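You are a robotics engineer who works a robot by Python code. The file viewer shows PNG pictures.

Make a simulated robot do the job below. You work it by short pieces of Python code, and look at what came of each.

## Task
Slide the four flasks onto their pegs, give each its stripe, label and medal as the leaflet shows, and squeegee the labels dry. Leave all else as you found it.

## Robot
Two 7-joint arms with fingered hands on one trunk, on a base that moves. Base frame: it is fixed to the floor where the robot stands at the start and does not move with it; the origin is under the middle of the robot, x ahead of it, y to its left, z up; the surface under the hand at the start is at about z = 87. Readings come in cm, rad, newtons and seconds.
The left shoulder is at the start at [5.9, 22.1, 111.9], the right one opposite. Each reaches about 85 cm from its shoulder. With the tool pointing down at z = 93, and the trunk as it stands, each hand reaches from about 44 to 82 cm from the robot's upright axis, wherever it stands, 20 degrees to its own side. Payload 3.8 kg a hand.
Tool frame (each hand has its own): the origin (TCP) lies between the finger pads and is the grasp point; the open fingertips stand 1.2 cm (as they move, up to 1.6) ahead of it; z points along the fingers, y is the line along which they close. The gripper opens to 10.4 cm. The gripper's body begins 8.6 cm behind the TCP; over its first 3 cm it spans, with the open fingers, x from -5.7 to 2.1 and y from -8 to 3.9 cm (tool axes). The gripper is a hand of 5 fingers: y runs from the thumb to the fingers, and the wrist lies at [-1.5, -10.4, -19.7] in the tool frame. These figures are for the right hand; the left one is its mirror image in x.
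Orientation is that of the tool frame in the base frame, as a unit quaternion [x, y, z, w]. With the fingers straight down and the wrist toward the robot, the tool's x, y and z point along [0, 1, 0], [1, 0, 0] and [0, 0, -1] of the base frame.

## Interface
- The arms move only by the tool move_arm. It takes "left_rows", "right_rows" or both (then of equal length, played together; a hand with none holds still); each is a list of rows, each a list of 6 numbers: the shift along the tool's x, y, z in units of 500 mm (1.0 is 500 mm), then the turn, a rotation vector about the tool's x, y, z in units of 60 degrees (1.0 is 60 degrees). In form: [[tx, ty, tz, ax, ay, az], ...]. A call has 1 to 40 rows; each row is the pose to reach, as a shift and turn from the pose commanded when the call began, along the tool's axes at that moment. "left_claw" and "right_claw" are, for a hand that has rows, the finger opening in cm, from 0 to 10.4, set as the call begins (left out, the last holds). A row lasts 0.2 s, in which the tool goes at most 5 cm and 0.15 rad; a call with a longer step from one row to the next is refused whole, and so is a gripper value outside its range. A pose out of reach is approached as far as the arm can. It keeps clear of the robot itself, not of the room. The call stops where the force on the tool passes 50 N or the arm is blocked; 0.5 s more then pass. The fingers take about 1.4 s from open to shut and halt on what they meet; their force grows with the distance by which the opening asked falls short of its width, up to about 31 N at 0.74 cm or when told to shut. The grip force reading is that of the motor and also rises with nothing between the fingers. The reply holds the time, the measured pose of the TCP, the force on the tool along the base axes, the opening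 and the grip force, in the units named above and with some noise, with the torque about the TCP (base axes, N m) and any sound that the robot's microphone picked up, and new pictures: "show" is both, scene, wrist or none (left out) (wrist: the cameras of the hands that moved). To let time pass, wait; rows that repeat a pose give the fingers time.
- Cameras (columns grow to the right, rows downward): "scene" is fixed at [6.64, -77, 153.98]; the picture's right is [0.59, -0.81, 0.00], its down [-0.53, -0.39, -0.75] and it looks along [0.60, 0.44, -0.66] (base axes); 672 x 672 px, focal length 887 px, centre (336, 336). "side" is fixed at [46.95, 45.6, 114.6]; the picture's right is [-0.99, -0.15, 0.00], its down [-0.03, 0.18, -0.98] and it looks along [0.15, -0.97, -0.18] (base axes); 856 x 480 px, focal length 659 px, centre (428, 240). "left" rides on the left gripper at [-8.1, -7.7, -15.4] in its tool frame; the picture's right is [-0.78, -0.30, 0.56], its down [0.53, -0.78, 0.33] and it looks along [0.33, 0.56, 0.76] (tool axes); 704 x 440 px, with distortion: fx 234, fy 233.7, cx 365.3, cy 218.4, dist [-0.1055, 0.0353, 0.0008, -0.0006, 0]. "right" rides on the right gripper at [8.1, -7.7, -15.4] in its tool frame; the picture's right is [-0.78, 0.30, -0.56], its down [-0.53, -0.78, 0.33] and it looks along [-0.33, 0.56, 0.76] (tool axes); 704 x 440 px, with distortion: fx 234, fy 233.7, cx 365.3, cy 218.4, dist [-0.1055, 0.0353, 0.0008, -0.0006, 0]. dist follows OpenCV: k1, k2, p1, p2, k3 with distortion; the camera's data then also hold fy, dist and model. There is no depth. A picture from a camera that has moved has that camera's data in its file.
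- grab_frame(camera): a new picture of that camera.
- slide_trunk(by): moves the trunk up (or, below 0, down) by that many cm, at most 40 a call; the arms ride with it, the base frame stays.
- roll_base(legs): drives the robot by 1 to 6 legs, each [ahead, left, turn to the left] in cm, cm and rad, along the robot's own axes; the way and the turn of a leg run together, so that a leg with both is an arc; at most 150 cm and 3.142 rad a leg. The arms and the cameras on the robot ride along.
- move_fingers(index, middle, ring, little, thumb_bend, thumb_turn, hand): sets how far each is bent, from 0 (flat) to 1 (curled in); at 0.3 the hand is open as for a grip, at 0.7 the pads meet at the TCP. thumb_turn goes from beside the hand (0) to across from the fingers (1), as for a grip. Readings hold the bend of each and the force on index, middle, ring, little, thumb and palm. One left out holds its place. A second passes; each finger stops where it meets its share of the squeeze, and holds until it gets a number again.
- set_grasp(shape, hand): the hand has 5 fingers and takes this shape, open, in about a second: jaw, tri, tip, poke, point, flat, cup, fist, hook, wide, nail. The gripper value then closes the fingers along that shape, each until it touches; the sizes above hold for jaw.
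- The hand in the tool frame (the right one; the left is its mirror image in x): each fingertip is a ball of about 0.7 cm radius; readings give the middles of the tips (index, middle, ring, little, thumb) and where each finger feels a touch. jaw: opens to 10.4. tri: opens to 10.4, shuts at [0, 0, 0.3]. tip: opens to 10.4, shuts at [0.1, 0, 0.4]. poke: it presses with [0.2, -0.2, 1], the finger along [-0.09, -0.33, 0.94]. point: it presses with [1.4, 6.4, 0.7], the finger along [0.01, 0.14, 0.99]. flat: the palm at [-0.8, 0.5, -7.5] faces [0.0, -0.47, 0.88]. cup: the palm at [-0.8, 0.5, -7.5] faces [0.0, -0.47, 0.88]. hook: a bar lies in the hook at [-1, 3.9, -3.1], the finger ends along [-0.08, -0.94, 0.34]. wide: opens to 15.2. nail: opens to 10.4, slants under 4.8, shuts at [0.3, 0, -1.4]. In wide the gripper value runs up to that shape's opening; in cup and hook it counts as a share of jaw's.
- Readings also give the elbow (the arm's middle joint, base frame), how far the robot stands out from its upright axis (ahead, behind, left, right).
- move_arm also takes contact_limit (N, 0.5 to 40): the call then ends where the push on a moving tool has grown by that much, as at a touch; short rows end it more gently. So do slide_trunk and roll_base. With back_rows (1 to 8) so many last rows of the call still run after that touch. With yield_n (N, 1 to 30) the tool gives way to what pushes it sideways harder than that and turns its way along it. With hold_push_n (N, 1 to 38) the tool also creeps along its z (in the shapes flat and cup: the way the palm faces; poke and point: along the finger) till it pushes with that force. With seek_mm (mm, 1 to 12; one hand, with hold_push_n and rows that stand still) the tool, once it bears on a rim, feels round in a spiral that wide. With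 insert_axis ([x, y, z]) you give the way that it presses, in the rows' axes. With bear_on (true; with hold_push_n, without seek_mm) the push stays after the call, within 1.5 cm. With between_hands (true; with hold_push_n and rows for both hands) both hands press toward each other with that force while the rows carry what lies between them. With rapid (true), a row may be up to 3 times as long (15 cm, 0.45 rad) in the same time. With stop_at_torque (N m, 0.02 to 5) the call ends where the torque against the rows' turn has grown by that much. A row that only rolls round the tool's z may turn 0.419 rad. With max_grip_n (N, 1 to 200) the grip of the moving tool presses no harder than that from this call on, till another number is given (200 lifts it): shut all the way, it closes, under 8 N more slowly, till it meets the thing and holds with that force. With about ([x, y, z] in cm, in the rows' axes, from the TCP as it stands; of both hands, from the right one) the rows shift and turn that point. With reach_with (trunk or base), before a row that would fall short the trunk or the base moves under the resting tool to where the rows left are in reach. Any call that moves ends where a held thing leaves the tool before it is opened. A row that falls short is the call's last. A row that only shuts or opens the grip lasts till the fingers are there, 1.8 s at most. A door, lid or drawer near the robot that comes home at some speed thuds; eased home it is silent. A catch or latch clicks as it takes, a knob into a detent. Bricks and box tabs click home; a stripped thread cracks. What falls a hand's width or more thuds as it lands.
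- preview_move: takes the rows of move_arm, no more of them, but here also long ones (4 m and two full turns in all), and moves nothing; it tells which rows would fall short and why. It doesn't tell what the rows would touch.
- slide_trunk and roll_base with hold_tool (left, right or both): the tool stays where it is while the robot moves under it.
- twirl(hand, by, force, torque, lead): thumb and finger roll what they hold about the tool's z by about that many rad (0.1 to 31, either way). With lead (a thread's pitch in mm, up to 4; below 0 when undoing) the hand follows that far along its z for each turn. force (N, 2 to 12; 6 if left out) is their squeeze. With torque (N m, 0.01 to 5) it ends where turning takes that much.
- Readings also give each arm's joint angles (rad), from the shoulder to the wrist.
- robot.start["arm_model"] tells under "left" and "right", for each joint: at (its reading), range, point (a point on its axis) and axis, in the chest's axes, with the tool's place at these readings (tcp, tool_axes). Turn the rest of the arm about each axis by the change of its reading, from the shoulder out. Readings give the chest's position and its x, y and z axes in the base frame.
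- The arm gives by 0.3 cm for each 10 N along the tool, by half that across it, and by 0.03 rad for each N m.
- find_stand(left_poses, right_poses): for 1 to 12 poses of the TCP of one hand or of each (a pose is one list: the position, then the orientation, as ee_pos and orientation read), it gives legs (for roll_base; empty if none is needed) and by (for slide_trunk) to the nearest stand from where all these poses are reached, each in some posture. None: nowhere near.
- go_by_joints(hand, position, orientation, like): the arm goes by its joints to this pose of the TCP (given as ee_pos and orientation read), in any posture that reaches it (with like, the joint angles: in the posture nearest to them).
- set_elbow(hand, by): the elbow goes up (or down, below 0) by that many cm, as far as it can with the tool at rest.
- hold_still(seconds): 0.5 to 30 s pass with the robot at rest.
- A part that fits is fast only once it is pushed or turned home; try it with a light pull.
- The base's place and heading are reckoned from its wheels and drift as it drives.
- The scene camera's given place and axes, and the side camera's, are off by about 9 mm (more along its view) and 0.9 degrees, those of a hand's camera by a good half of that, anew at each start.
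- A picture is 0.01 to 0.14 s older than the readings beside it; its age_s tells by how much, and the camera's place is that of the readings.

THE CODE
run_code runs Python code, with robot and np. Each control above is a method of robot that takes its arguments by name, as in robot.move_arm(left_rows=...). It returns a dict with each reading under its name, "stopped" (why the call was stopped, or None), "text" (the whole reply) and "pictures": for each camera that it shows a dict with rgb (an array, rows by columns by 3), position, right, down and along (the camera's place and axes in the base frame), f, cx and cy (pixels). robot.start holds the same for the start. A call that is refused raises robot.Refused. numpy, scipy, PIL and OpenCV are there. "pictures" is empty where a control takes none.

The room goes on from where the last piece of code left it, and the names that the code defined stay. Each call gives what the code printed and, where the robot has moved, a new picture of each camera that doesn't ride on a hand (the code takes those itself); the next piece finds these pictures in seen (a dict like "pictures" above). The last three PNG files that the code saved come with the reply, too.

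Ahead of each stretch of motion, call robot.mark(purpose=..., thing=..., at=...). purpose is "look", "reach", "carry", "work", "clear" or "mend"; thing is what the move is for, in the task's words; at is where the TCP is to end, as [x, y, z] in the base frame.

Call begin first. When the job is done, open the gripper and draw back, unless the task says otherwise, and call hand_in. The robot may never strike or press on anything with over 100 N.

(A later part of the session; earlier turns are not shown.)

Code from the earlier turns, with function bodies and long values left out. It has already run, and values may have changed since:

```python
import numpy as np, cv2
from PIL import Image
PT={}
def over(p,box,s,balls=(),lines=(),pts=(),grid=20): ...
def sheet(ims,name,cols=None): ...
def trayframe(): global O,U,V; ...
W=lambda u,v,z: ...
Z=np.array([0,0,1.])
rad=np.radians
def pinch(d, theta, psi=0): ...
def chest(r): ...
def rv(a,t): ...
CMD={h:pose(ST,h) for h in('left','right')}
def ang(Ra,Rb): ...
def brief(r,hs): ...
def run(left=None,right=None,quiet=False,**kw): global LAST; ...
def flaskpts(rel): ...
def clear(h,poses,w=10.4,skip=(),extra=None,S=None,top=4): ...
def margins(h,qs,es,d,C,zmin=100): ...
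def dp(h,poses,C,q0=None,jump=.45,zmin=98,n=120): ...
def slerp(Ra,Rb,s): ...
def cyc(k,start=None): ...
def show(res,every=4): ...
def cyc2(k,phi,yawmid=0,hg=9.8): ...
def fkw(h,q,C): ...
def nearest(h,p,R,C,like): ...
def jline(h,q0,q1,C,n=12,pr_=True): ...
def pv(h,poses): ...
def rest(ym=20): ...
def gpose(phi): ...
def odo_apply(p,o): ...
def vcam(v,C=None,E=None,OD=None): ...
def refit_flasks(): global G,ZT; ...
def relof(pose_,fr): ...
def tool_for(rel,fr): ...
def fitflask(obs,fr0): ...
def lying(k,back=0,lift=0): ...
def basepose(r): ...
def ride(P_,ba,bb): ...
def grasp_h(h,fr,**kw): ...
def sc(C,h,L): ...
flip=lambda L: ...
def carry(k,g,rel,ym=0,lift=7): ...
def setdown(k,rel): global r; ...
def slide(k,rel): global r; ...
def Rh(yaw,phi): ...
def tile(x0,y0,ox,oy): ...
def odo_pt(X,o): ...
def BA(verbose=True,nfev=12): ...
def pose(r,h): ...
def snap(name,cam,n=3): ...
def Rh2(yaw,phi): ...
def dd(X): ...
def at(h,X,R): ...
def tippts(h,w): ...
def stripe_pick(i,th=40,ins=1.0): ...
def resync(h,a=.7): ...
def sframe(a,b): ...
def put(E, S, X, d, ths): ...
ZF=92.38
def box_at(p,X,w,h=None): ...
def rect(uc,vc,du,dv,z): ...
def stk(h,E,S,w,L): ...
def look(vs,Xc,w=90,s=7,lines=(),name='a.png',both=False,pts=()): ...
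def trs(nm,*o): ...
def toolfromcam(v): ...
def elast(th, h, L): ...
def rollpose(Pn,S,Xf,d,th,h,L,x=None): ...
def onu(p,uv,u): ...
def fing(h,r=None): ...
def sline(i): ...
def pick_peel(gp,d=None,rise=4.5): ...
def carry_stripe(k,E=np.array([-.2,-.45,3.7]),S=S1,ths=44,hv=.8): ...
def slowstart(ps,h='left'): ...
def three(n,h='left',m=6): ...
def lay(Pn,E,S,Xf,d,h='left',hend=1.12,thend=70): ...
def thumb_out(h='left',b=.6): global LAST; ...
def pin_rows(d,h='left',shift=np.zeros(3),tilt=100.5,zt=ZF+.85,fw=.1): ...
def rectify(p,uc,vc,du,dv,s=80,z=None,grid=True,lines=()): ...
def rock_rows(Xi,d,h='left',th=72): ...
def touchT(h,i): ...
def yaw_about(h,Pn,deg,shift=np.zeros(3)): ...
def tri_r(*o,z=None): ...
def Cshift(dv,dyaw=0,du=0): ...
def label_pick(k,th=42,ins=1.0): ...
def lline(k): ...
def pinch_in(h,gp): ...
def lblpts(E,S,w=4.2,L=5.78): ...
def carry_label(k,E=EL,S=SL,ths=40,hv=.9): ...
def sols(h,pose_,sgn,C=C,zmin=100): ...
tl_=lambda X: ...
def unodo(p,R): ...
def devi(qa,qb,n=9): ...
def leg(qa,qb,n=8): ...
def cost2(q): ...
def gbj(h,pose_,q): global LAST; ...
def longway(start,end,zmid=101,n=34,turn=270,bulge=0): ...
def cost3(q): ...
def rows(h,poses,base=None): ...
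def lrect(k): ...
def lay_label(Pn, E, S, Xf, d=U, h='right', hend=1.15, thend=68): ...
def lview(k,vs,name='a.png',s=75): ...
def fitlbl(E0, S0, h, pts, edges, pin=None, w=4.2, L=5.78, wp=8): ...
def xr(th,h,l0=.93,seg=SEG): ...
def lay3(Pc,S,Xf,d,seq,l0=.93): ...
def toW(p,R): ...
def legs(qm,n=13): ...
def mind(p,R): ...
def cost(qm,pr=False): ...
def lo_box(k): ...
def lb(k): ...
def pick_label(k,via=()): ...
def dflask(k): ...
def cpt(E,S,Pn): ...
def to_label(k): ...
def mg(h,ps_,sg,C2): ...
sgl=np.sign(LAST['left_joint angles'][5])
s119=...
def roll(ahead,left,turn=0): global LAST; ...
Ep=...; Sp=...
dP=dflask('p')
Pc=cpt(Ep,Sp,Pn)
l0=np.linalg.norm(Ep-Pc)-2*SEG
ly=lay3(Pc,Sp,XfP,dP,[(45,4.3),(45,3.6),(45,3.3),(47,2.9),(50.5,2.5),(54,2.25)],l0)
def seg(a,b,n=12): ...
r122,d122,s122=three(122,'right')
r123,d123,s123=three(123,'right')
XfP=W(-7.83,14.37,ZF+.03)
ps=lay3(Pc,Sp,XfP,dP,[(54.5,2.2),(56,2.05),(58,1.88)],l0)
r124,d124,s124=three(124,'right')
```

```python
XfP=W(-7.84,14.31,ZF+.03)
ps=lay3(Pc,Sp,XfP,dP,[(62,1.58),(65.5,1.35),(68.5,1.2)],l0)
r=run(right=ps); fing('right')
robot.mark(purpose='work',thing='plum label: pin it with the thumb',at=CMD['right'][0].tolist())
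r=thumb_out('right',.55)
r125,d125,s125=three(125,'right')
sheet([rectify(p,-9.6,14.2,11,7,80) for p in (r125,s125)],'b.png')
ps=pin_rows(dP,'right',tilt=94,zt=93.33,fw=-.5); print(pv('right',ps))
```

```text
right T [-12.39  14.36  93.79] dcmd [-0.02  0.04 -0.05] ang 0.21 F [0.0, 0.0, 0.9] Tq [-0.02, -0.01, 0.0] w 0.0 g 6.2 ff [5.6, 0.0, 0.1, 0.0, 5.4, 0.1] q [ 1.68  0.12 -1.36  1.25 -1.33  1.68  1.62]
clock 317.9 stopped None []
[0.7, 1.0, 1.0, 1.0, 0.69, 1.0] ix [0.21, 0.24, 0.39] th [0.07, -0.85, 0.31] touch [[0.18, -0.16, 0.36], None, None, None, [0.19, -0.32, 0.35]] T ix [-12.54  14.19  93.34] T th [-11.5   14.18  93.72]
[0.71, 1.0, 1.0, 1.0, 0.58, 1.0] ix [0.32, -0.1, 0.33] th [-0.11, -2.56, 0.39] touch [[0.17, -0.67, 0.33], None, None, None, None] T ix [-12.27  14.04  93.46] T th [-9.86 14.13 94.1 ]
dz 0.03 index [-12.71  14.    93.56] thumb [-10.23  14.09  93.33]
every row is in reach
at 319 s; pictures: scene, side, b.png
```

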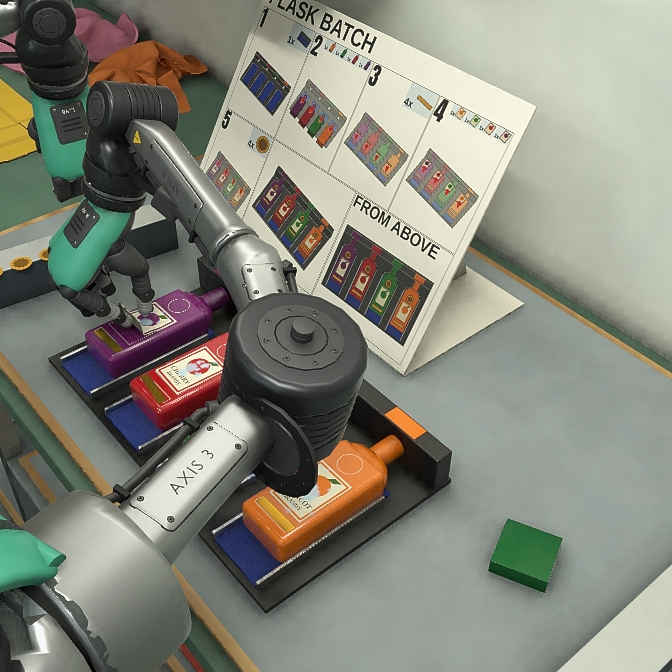

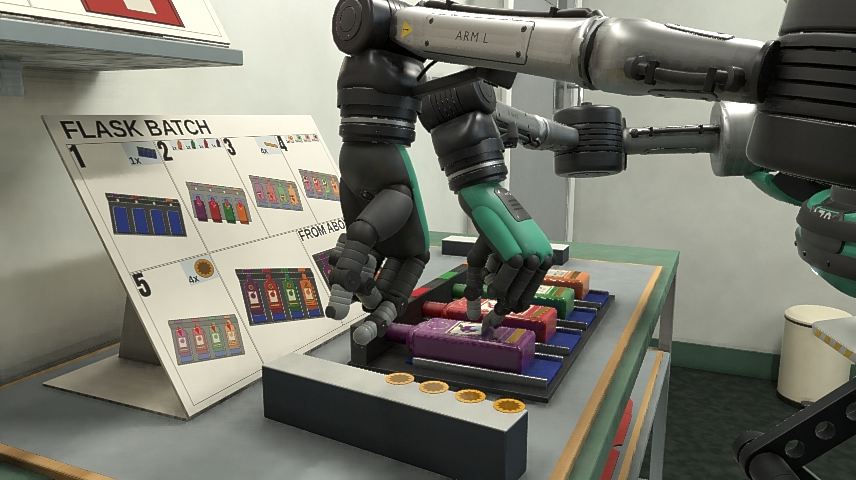

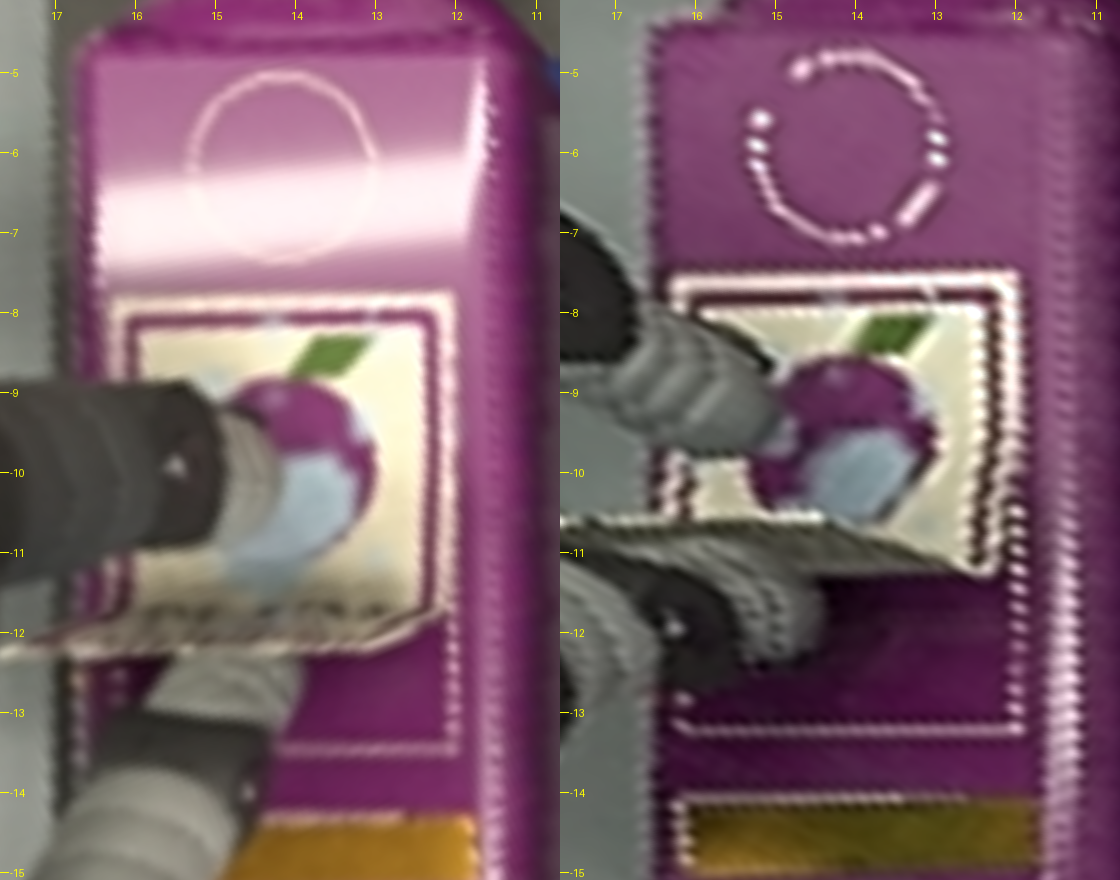

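```python
ps=pin_rows(dP,'right',tilt=94,zt=93.3,fw=-.58)
ps.append((ps[-1][0]-.25*Z,ps[-1][1]))
r=run(right=ps); fing('right'); print(touchT('right',0),touchT('right',4))
r126,d126,s126=three(126,'right')
sheet([rectify(p,-9.6,14.2,11,7,80) for p in (r126,s126)],'a.png')
```

```text
dz -0.0 index [-12.79  13.99  93.53] thumb [-10.31  14.09  93.3 ]
right T [-12.85  14.34  93.74] dcmd [-0.02  0.02  0.12] ang 0.24 F [-0.2, -0.4, 4.4] Tq [-0.02, -0.15, 0.01] w 1.1 g 3.1 ff [0.4, 0.0, 0.1, 0.0, 4.5, 0.0] q [ 1.65  0.02 -1.36  0.91 -1.06  1.81  1.46]
clock 321.0 stopped None []
[0.71, 1.0, 1.0, 1.0, 0.58, 1.0] ix [0.26, -0.1, 0.18] th [-0.11, -2.71, 0.28] touch [[0.36, -0.53, -0.51], None, None, None, [0.18, -3.07, 1.24]] T ix [-12.8   14.07  93.55] T th [-10.17  14.1   93.28]
[-12.34  13.91  94.21] [-9.92 13.76 92.29]
at 321 s; pictures: scene, side, a.png
```

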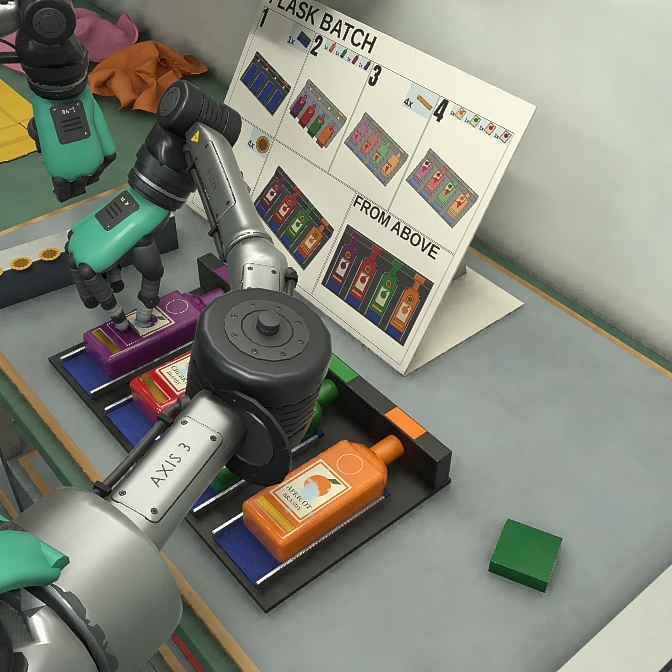

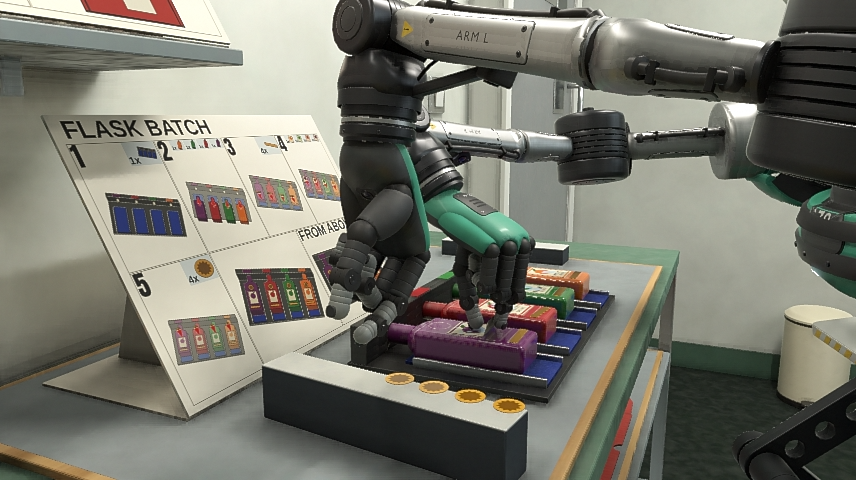

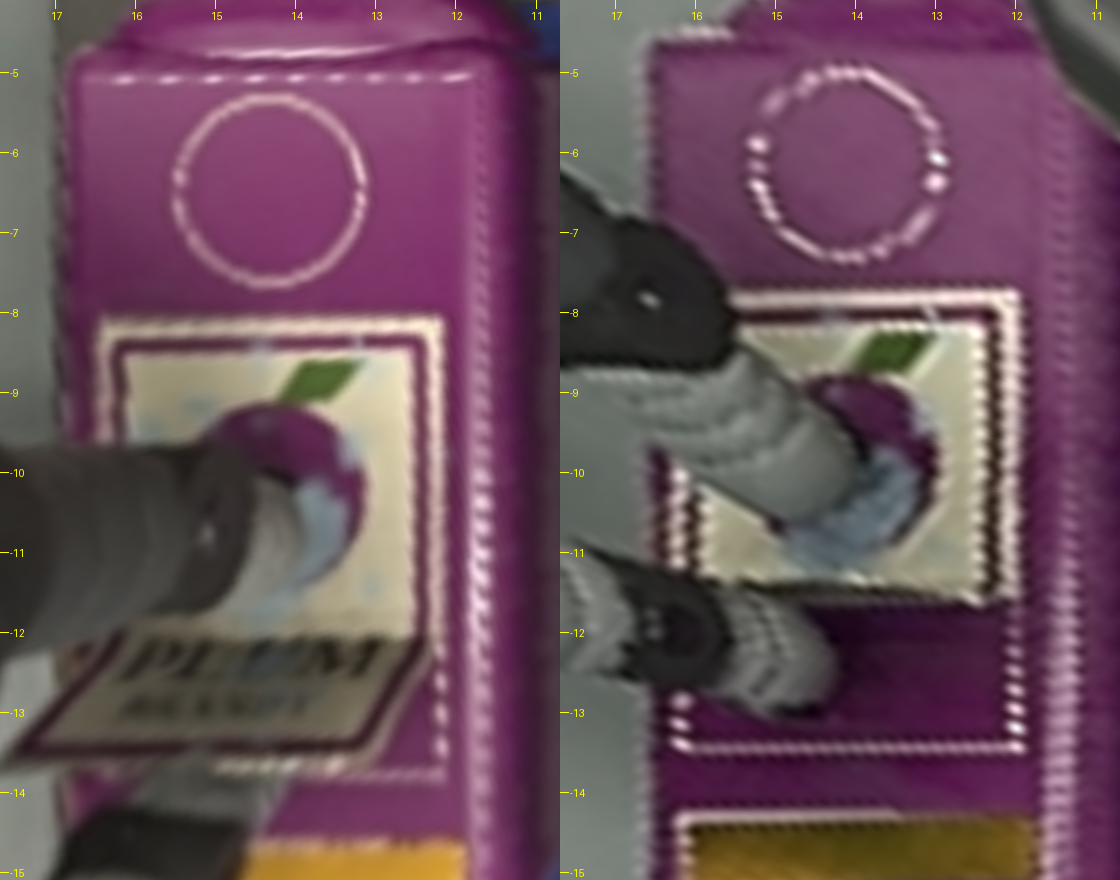

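```python
r=robot.move_fingers(index=.5,hand='right'); LAST=r; fing('right')
p0,R0=CMD['right']
r=run(right=[(p0+x*U,R0) for x in (0,0,.1,.2,.3,.38,.38)]); fing('right')
r127,d127,s127=three(127,'right')
sheet([rectify(p,-10.6,14.2,13,7,70) for p in (r127,s127)],'b.png')
```

```text
[0.7, 1.0, 1.0, 1.0, 0.55, 1.0] ix [0.28, 0.31, 0.37] th [-0.08, -3.15, 0.22] touch [None, None, None, None, [0.41, -3.62, 1.19]] T ix [-13.5   14.21  93.46] T th [-10.02  14.11  93.37]
right T [-12.59  14.38  93.73] dcmd [-0.13  0.09  0.11] ang 0.24 F [0.6, 0.0, 3.6] Tq [-0.06, -0.08, 0.04] w 1.92 g 2.4 ff [0.0, 0.0, 0.0, 0.1, 4.1, 0.1] q [ 1.66  0.01 -1.36  0.88 -1.06  1.82  1.44]
clock 324.3 stopped None []
[0.7, 1.0, 1.0, 1.0, 0.55, 1.0] ix [0.26, 0.48, 0.41] th [0.04, -2.84, 0.33] touch [None, None, None, None, [0.26, -3.28, 1.18]] T ix [-13.13  14.19  93.36] T th [-9.81 13.97 93.21]
at 324 s; pictures: scene, side, b.png
```

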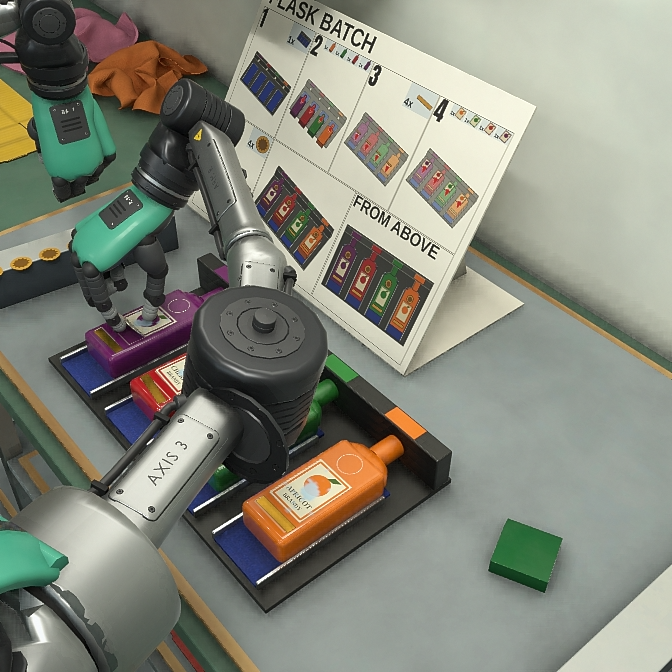

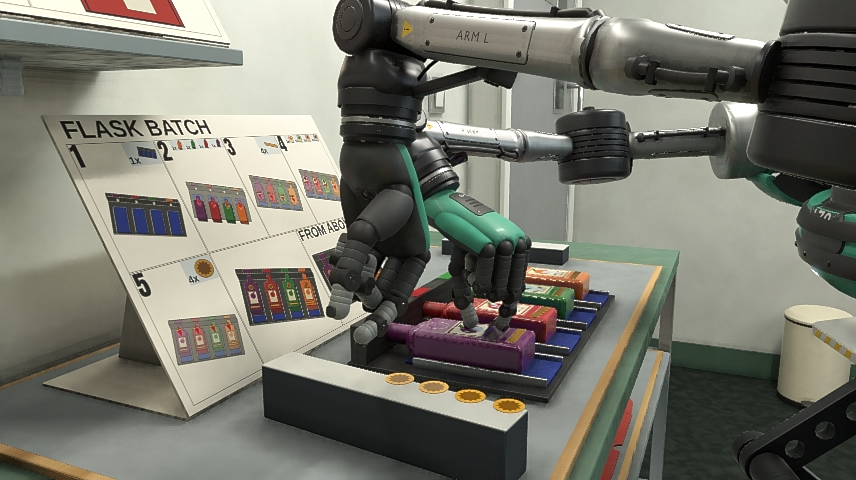

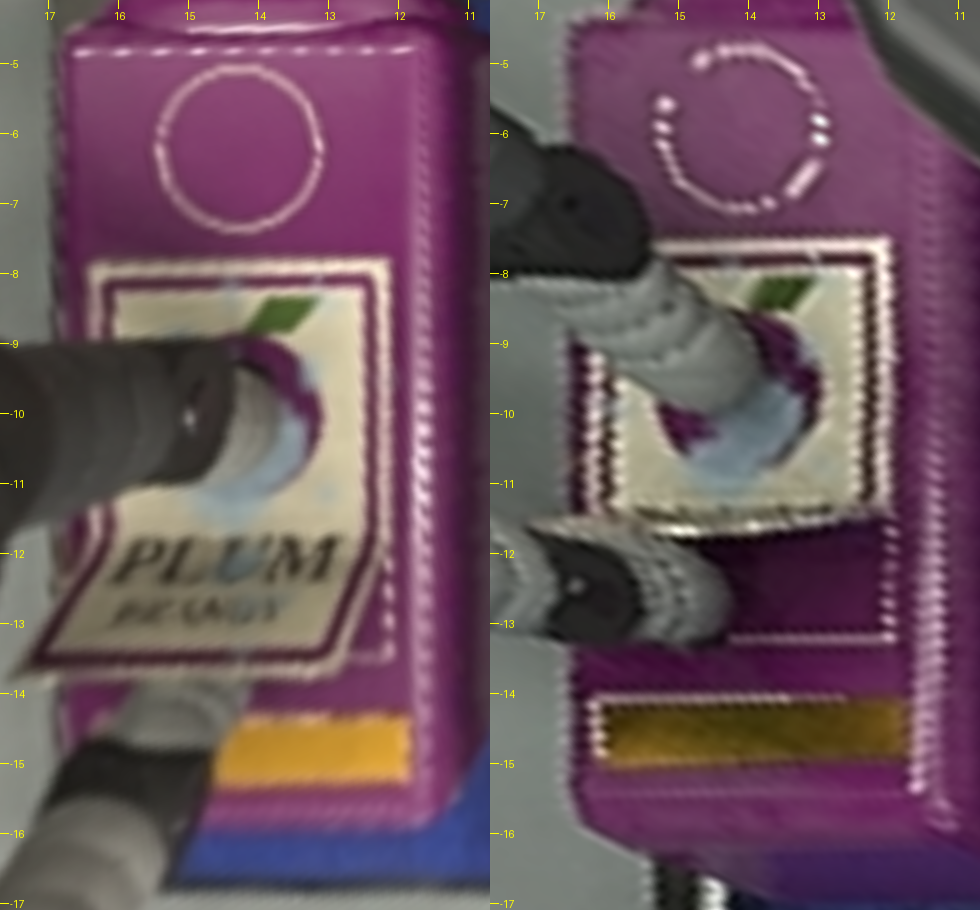

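```python
r=robot.move_fingers(index=.47,hand='right'); LAST=r; fing('right')
r=robot.hold_still(seconds=1.0); LAST=r; fing('right'); brief(r,['right'])
r128,d128,s128=three(128,'right')
sheet([rectify(p,-10.6,14.2,13,7,70) for p in (r128,s128)],'b.png')
```

```text
[0.66, 1.0, 1.0, 1.0, 0.55, 1.0] ix [0.43, 1.24, 0.42] th [0.05, -2.84, 0.28] touch [None, None, None, None, [0.28, -3.21, 1.21]] T ix [-13.93  14.12  93.38] T th [-9.84 13.96 93.23]
[0.61, 1.0, 1.0, 1.0, 0.57, 1.0] ix [0.57, 1.75, 0.35] th [0.02, -2.48, 0.37] touch [None, None, None, None, [0.24, -2.83, 1.21]] T ix [-14.42  14.04  93.48] T th [-10.16  14.03  93.16]
right T [-12.59  14.37  93.7 ] dcmd [-0.13  0.08  0.08] ang 0.23 F [-0.2, 0.1, 3.2] Tq [-0.06, -0.04, 0.01] w 2.91 g 1.6 ff [0.0, 0.1, 0.0, 0.0, 2.9, 0.1] q [ 1.66  0.01 -1.36  0.88 -1.06  1.82  1.44]
clock 326.6 stopped None []
at 327 s; pictures: scene, side, b.png
```

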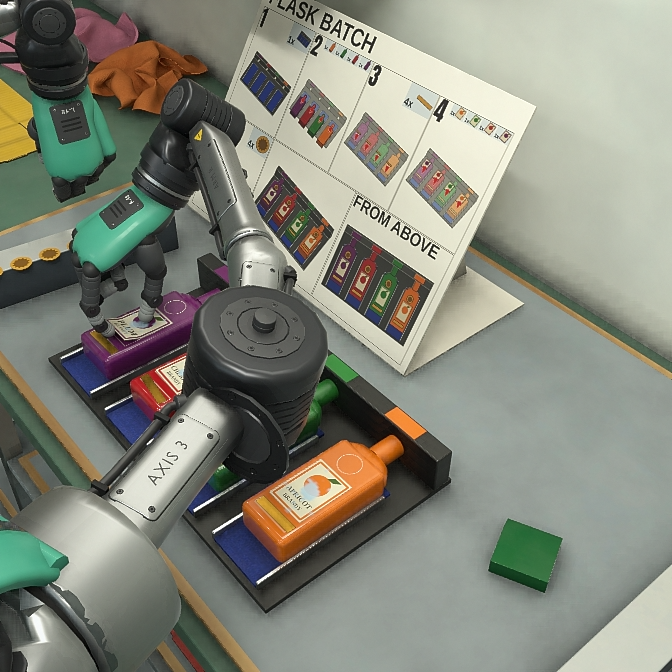

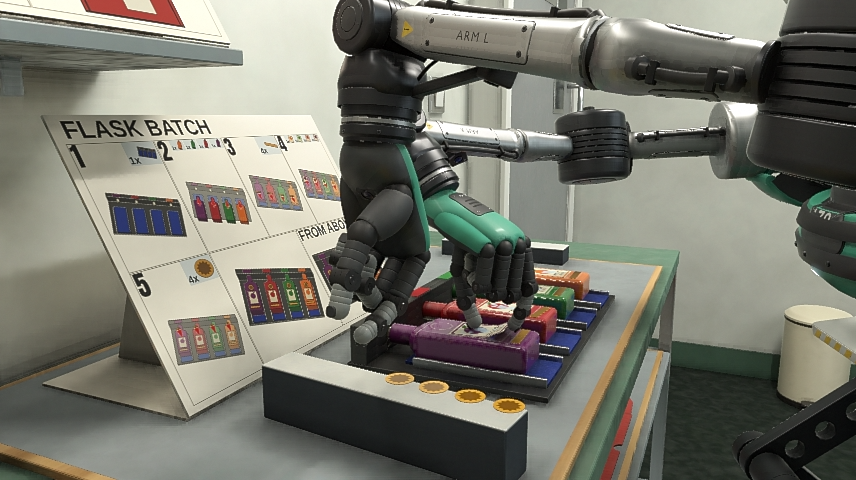

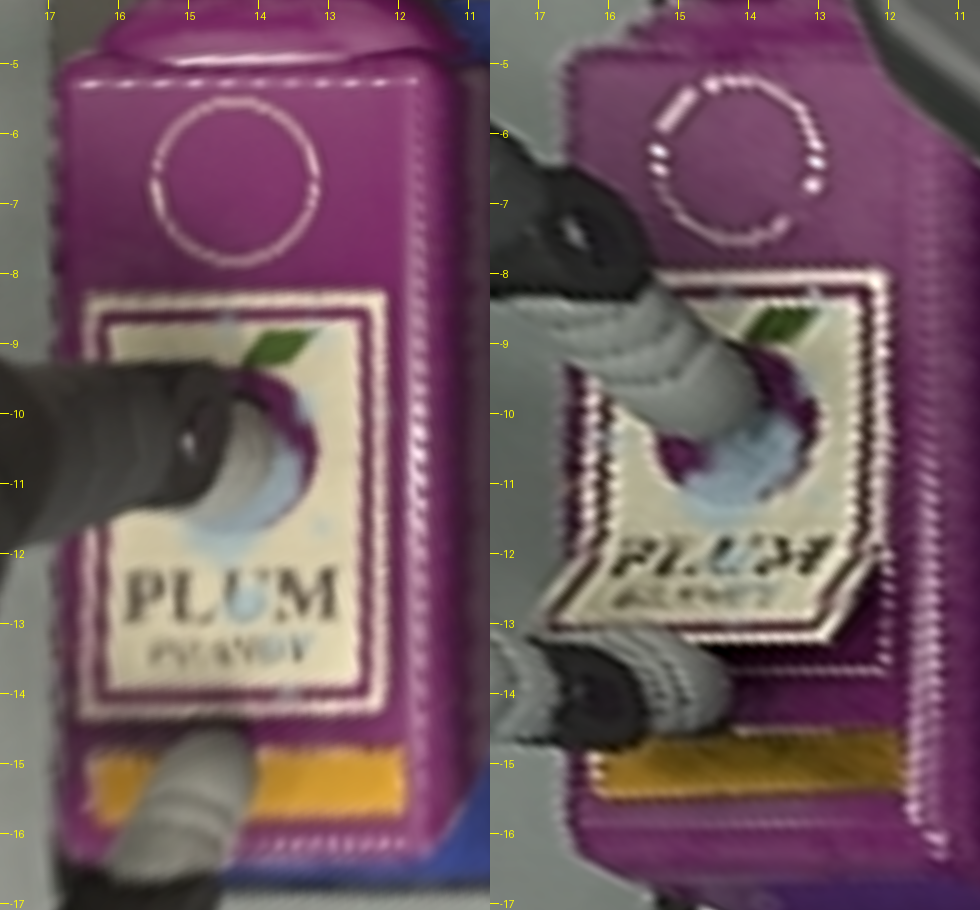

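```python
r=robot.hold_still(seconds=.8); LAST=r; fing('right'); brief(r,['right'])
r129,d129,s129=three(129,'right')
sheet([rectify(p,-10.6,14.2,13,7,70) for p in (r129,s129)],'b.png')
```

```text
[0.55, 1.0, 1.0, 1.0, 0.55, 1.0] ix [0.46, 2.62, 0.39] th [-0.09, -2.86, 0.31] touch [None, None, None, None, [0.35, -3.1, 1.27]] T ix [-14.95  14.21  93.53] T th [-9.45 14.04 93.24]
right T [-12.27  14.32  93.74] dcmd [ 0.16 -0.05  0.12] ang 0.24 F [0.8, -0.5, 4.4] Tq [-0.08, -0.15, 0.01] w 4.01 g 2.4 ff [0.0, 0.0, 0.0, 0.0, 4.5, 0.1] q [ 1.66  0.01 -1.36  0.88 -1.06  1.82  1.44]
clock 327.4 stopped None []
at 328 s; pictures: scene, side, b.png
```

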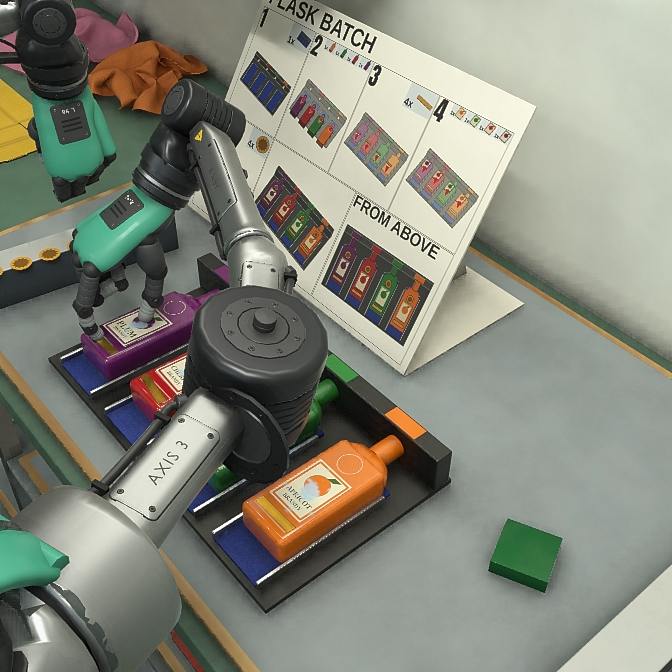

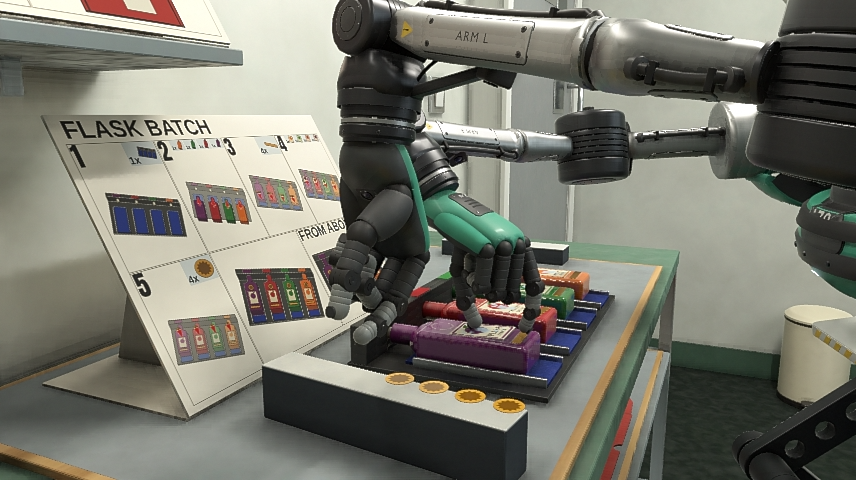

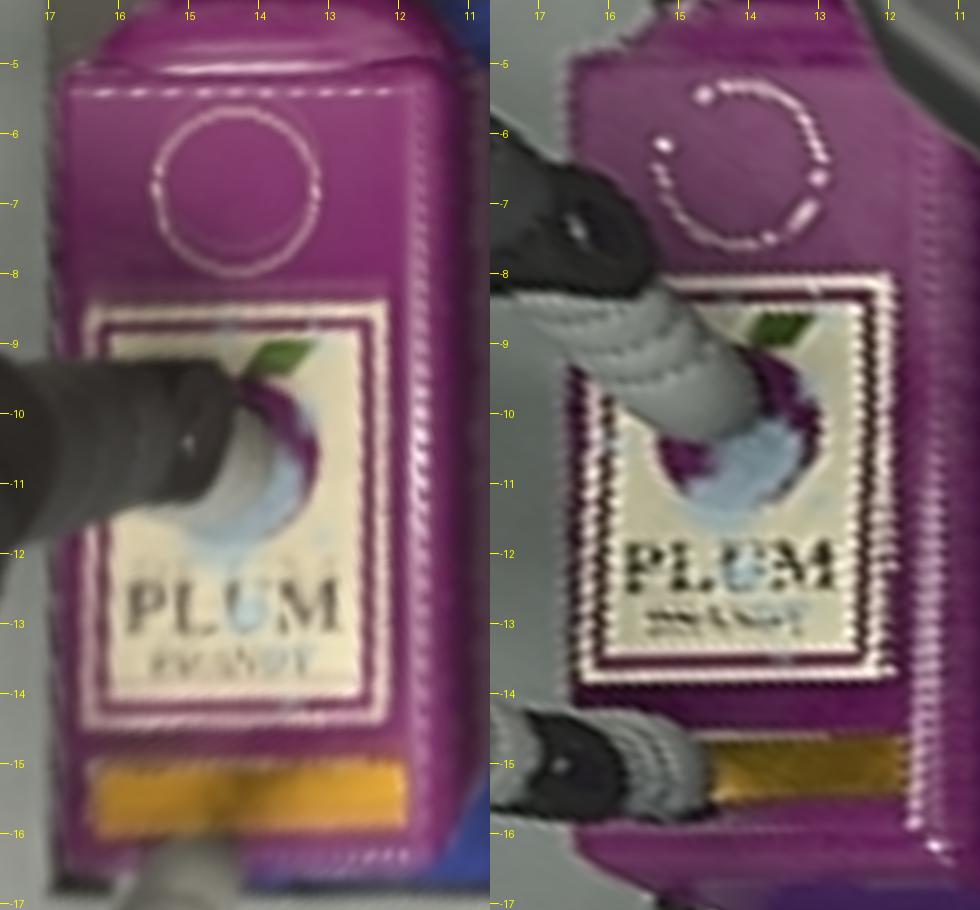

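```python
p0,R0=CMD['right']
robot.mark(purpose='work',thing='purple flask: keep it home on its peg',at=(p0+.6*U).tolist())
r=run(right=[(p0+x*U+z*Z,R0) for x,z in ((.25,0),(.5,0),(.62,.05),(.65,.7),(.5,2))]); fing('right')
s130=snap('s130','scene',6); r130=snap('r130','right',4)
sheet([rectify(p,-10.6,14.2,13,7,70) for p in (r130,s130)],'b.png')
C=chest(LAST)
for yw in (20,0,-20,-40,-60,-75,-90,-110,-130,-150,-180):
    d_=rv(Z,rad(yw))[0]@V
    print('yaw',yw,[[mg('left',(W(-6,v_,93.5)-d_*1.2,pinch(d_,th)),sgl,C) for th in (50,70,98)] for v_ in (-14.3,-4.8)])
```

```text
right T [-11.93  14.42  95.68] dcmd [0.04 0.09 0.06] ang 0.23 F [-0.1, -0.6, -0.7] Tq [-0.02, 0.01, 0.03] w 4.88 g 0.0 ff [0.0, 0.0, 0.0, 0.0, 0.0, 0.0] q [ 1.69 -0.   -1.35  0.84 -1.04  1.86  1.44]
clock 329.4 stopped None []
[0.47, 1.0, 1.0, 1.0, 0.54, 1.0] ix [0.57, 3.72, 0.38] th [0.03, -2.72, 0.27] touch None T ix [-15.71  14.34  95.57] T th [-9.26 14.03 95.22]
yaw 20 [[None, 0.05, 0.45], [0.03, 0.37, 0.71]]
yaw 0 [[None, 0.01, 0.35], [0.08, 0.33, 0.6]]
yaw -20 [[None, None, 0.16], [0.14, 0.3, 0.44]]
yaw -40 [[None, None, None], [0.22, 0.27, 0.13]]
yaw -60 [[None, None, None], [0.29, 0.24, None]]
yaw -75 [[0.03, None, None], [0.35, 0.23, None]]
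yaw -90 [[0.1, None, None], [0.41, 0.22, None]]
yaw -110 [[0.17, None, None], [0.47, 0.21, None]]
yaw -130 [[0.23, None, None], [0.25, 0.09, None]]
yaw -150 [[0.07, None, None], [0.17, 0.12, None]]
yaw -180 [[0.25, None, None], [0.52, 0.29, None]]
at 329 s; pictures: scene, side, b.png
```

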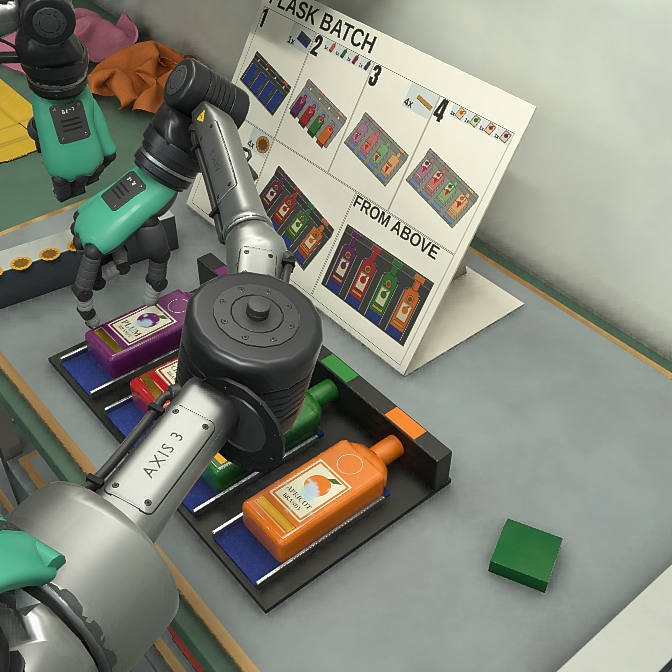

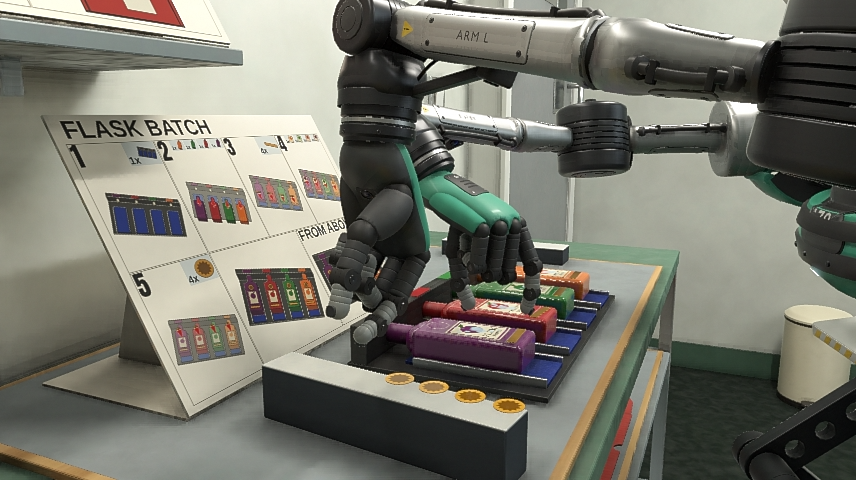

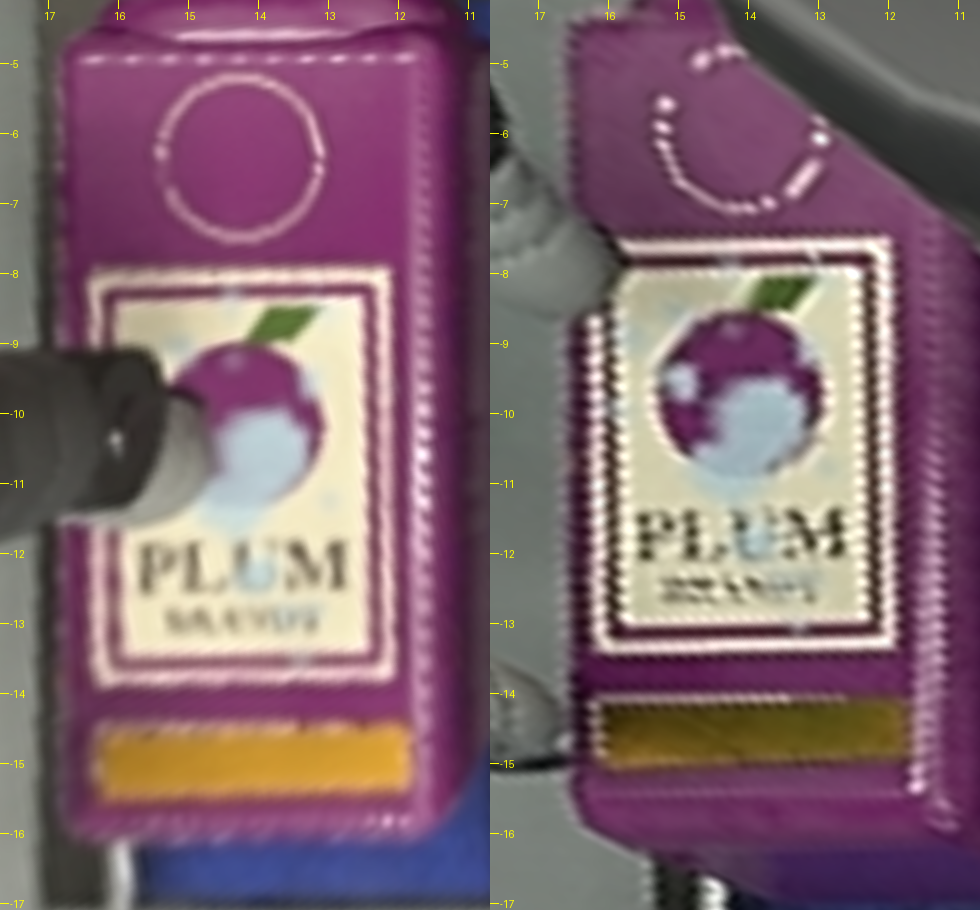

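```python
l130=snap('l130','left',8); d130=snap('d130','side',6)
def mc(k,z=93.0): return [W(PT[k][0]+1.2*np.cos(a),PT[k][1]+1.2*np.sin(a),z) for a in np.linspace(0,2*np.pi,25)]
print(PT)
ms=[k for k in PT if k[0]=='m']
Image.fromarray(l130['rgb']).resize((1408,880),Image.LANCZOS).save('a.png')
try:
    sheet([rectify(p,-14.3,31,15,8,55,z=93.0) for p in (l130,d130,s119)],'b.png')
except Exception as e: print(e)
sheet([over(d130,(130,230,400,390),6)],'c.png')
```

```text
{'dFL': array([70.53, -6.78, 92.86]), 'dFR': array([ 69.09, -10.37,  92.88]), 'dFRb': array([ 69.15, -10.26,  88.01]), 'dNL': array([48.87,  2.1 , 92.88]), 'dNR': array([47.45, -1.44, 92.85]), 'gFL': array([ 60.01, -40.15,  92.97]), 'gFR': array([ 58.99, -43.98,  93.  ]), 'gLf': array([ 54.35, -37.32,  89.67]), 'gLn': array([ 40.77, -33.64,  89.66]), 'gNL': array([ 58.52, -39.73,  92.99]), 'gNR': array([ 57.49, -43.57,  93.  ]), 'gRf': array([ 52.64, -43.57,  89.67]), 'gRn': array([ 39.06, -39.89,  89.66]), 'lfL': array([76.62, -4.91, 88.54]), 'lfR': array([ 65.68, -45.42,  88.56]), 'm1': array([57.98, -5.57, 93.01]), 'm2': array([54.93, -4.3 , 93.  ]), 'm3': array([51.88, -3.06, 93.  ]), 'm4': array([48.84, -1.82, 93.  ]), 'oFL': array([ 57.58, -49.28,  92.98]), 'oFR': array([ 56.53, -53.14,  93.  ]), 'oLf': array([ 51.87, -46.47,  89.67]), 'oLn': array([ 38.29, -42.79,  89.68]), 'oNL': array([ 56.04, -48.88,  92.97]), 'oNR': array([ 55.  , -52.76,  93.  ]), 'oRf': array([ 50.17, -52.73,  89.64]), 'oRn': array([ 36.58, -49.07,  89.67]), 'pFL': array([ 64.94, -21.87,  92.99]), 'pFR': array([ 63.92, -25.7 ,  92.99]), 'pLf': array([ 59.31, -19.03,  89.67]), 'pLn': array([ 45.72, -15.39,  89.63]), 'pNL': array([ 63.46, -21.47,  93.02]), 'pNR': array([ 62.47, -25.28,  93.02]), 'pRf': array([ 57.58, -25.29,  89.67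]), 'pRn': array([ 44.05, -21.64,  89.62]), 'rFL': array([ 62.49, -31.02,  92.99]), 'rFR': array([ 61.44, -34.86,  93.  ]), 'rLf': array([ 56.81, -28.16,  89.67]), 'rLn': array([ 43.28, -24.55,  89.63]), 'rNL': array([ 60.98, -30.59,  93.  ]), 'rNR': array([ 59.95, -34.43,  93.02]), 'rRf': array([ 55.1 , -34.46,  89.66]), 'rRn': array([ 41.55, -30.75,  89.64]), 's1i': array([69.25, -7.58, 92.99]), 's1t': array([ 67.57, -11.62,  92.98]), 's2i': array([66.76, -6.55, 92.99]), 's2t': array([ 65.06, -10.62,  93.  ]), 's3i': array([64.3 , -5.52, 92.98]), 's3t': array([62.57, -9.61, 93.01]), 's4i': array([61.78, -4.48, 92.98]), 's4t': array([60.04, -8.58, 92.99]), 'tNL': array([ 45.68, -13.34,  88.63]), 'tNR': array([ 35.46, -50.83,  88.7 ]), 'bgL': array([ 55.29, -37.78,  89.12]), 'bgR': array([ 53.74, -43.63,  89.08]), 'bpL': array([ 60.23, -19.47,  89.11]), 'bpR': array([ 58.68, -25.32,  89.11]), 'brL': array([ 57.77, -28.63,  89.09]), 'brR': array([ 56.2 , -34.47,  89.05]), 'pegg': array([ 56.28, -41.16,  90.79]), 'pego': array([ 53.84, -50.27,  90.73]), 'pegp': array([ 61.21, -22.9 ,  90.82]), 'pegr': array([ 58.76, -32.04,  90.8 ]), 'Fgm': array([ 61.9 , -69.94, 103.74]), 'FoBL': array([ 36.13, -57.25,  90.88]), 'Fom': array([ 38.02, -59.1 , 103.76]), 'FosBL': array([ 36.17, -57.25,  89.19]), 'FpBL': array([ 60.4 , -55.55,  90.73]), 'FpBR': array([ 58.34, -59.49,  91.03]), 'FpTL': array([ 60.39, -55.59,  96.44]), 'FpTR': array([ 58.57, -59.4 ,  96.45]), 'Fpc': array([ 59.48, -57.48,  98.07]), 'Fpm': array([ 60.98, -58.15, 103.72]), 'FrBL': array([ 71.13, -58.62,  90.69]), 'FrBR': array([ 70.25, -62.8 ,  90.71]), 'FrTL': array([ 71.09, -58.66,  96.43]), 'FrTR': array([ 70.22, -62.8 ,  96.38]), 'Frc': array([ 70.67, -60.7 ,  98.02]), 'Frm': array([ 72.21, -61.06, 103.75]),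 'boL': array([ 52.7 , -46.98,  89.26]), 'LoBL': array([ 43.27, -45.44,  92.4 ]), 'LoBR': array([ 42.18, -49.5 ,  92.41]), 'LoTL': array([ 48.76, -46.83,  92.38]), 'LoTR': array([ 47.69, -50.89,  92.36]), 'LosBL': array([ 41.64, -44.99,  92.38]), 'LosBR': array([ 40.59, -49.09,  92.39]), 'LosTL': array([ 42.41, -45.2 ,  92.38]), 'LosTR': array([ 41.34, -49.29,  92.4 ]), 'LpBL': array([ 50.73, -17.86,  92.36]), 'LpBR': array([ 49.62, -21.94,  92.39]), 'LpC': array([ 57.18, -21.79,  92.38]), 'LpsBL': array([ 49.07, -17.36,  92.37]), 'LpsBR': array([ 48.  , -21.51,  92.39]), 'LpsTL': array([ 49.89, -17.58,  92.37]), 'LpsTR': array([ 48.79, -21.68,  92.42]), 'LrC': array([ 54.69, -31.  ,  92.41]), 'LrTL': array([ 53.75, -28.57,  92.39]), 'LrTR': array([ 52.63, -32.61,  92.39]), 'LoC': array([ 49.8 , -49.29,  92.37]), 'LrBL': array([ 48.24, -27.05,  92.38]), 'LrBR': array([ 47.13, -31.13,  92.38]), 'LrsBR': array([ 45.55, -30.74,  92.39]), 'LrsTL': array([ 47.38, -26.83,  92.37]), 'LrsTR': array([ 46.32, -30.88,  92.37])}
at 329 s; pictures: a.png, b.png, c.png
```

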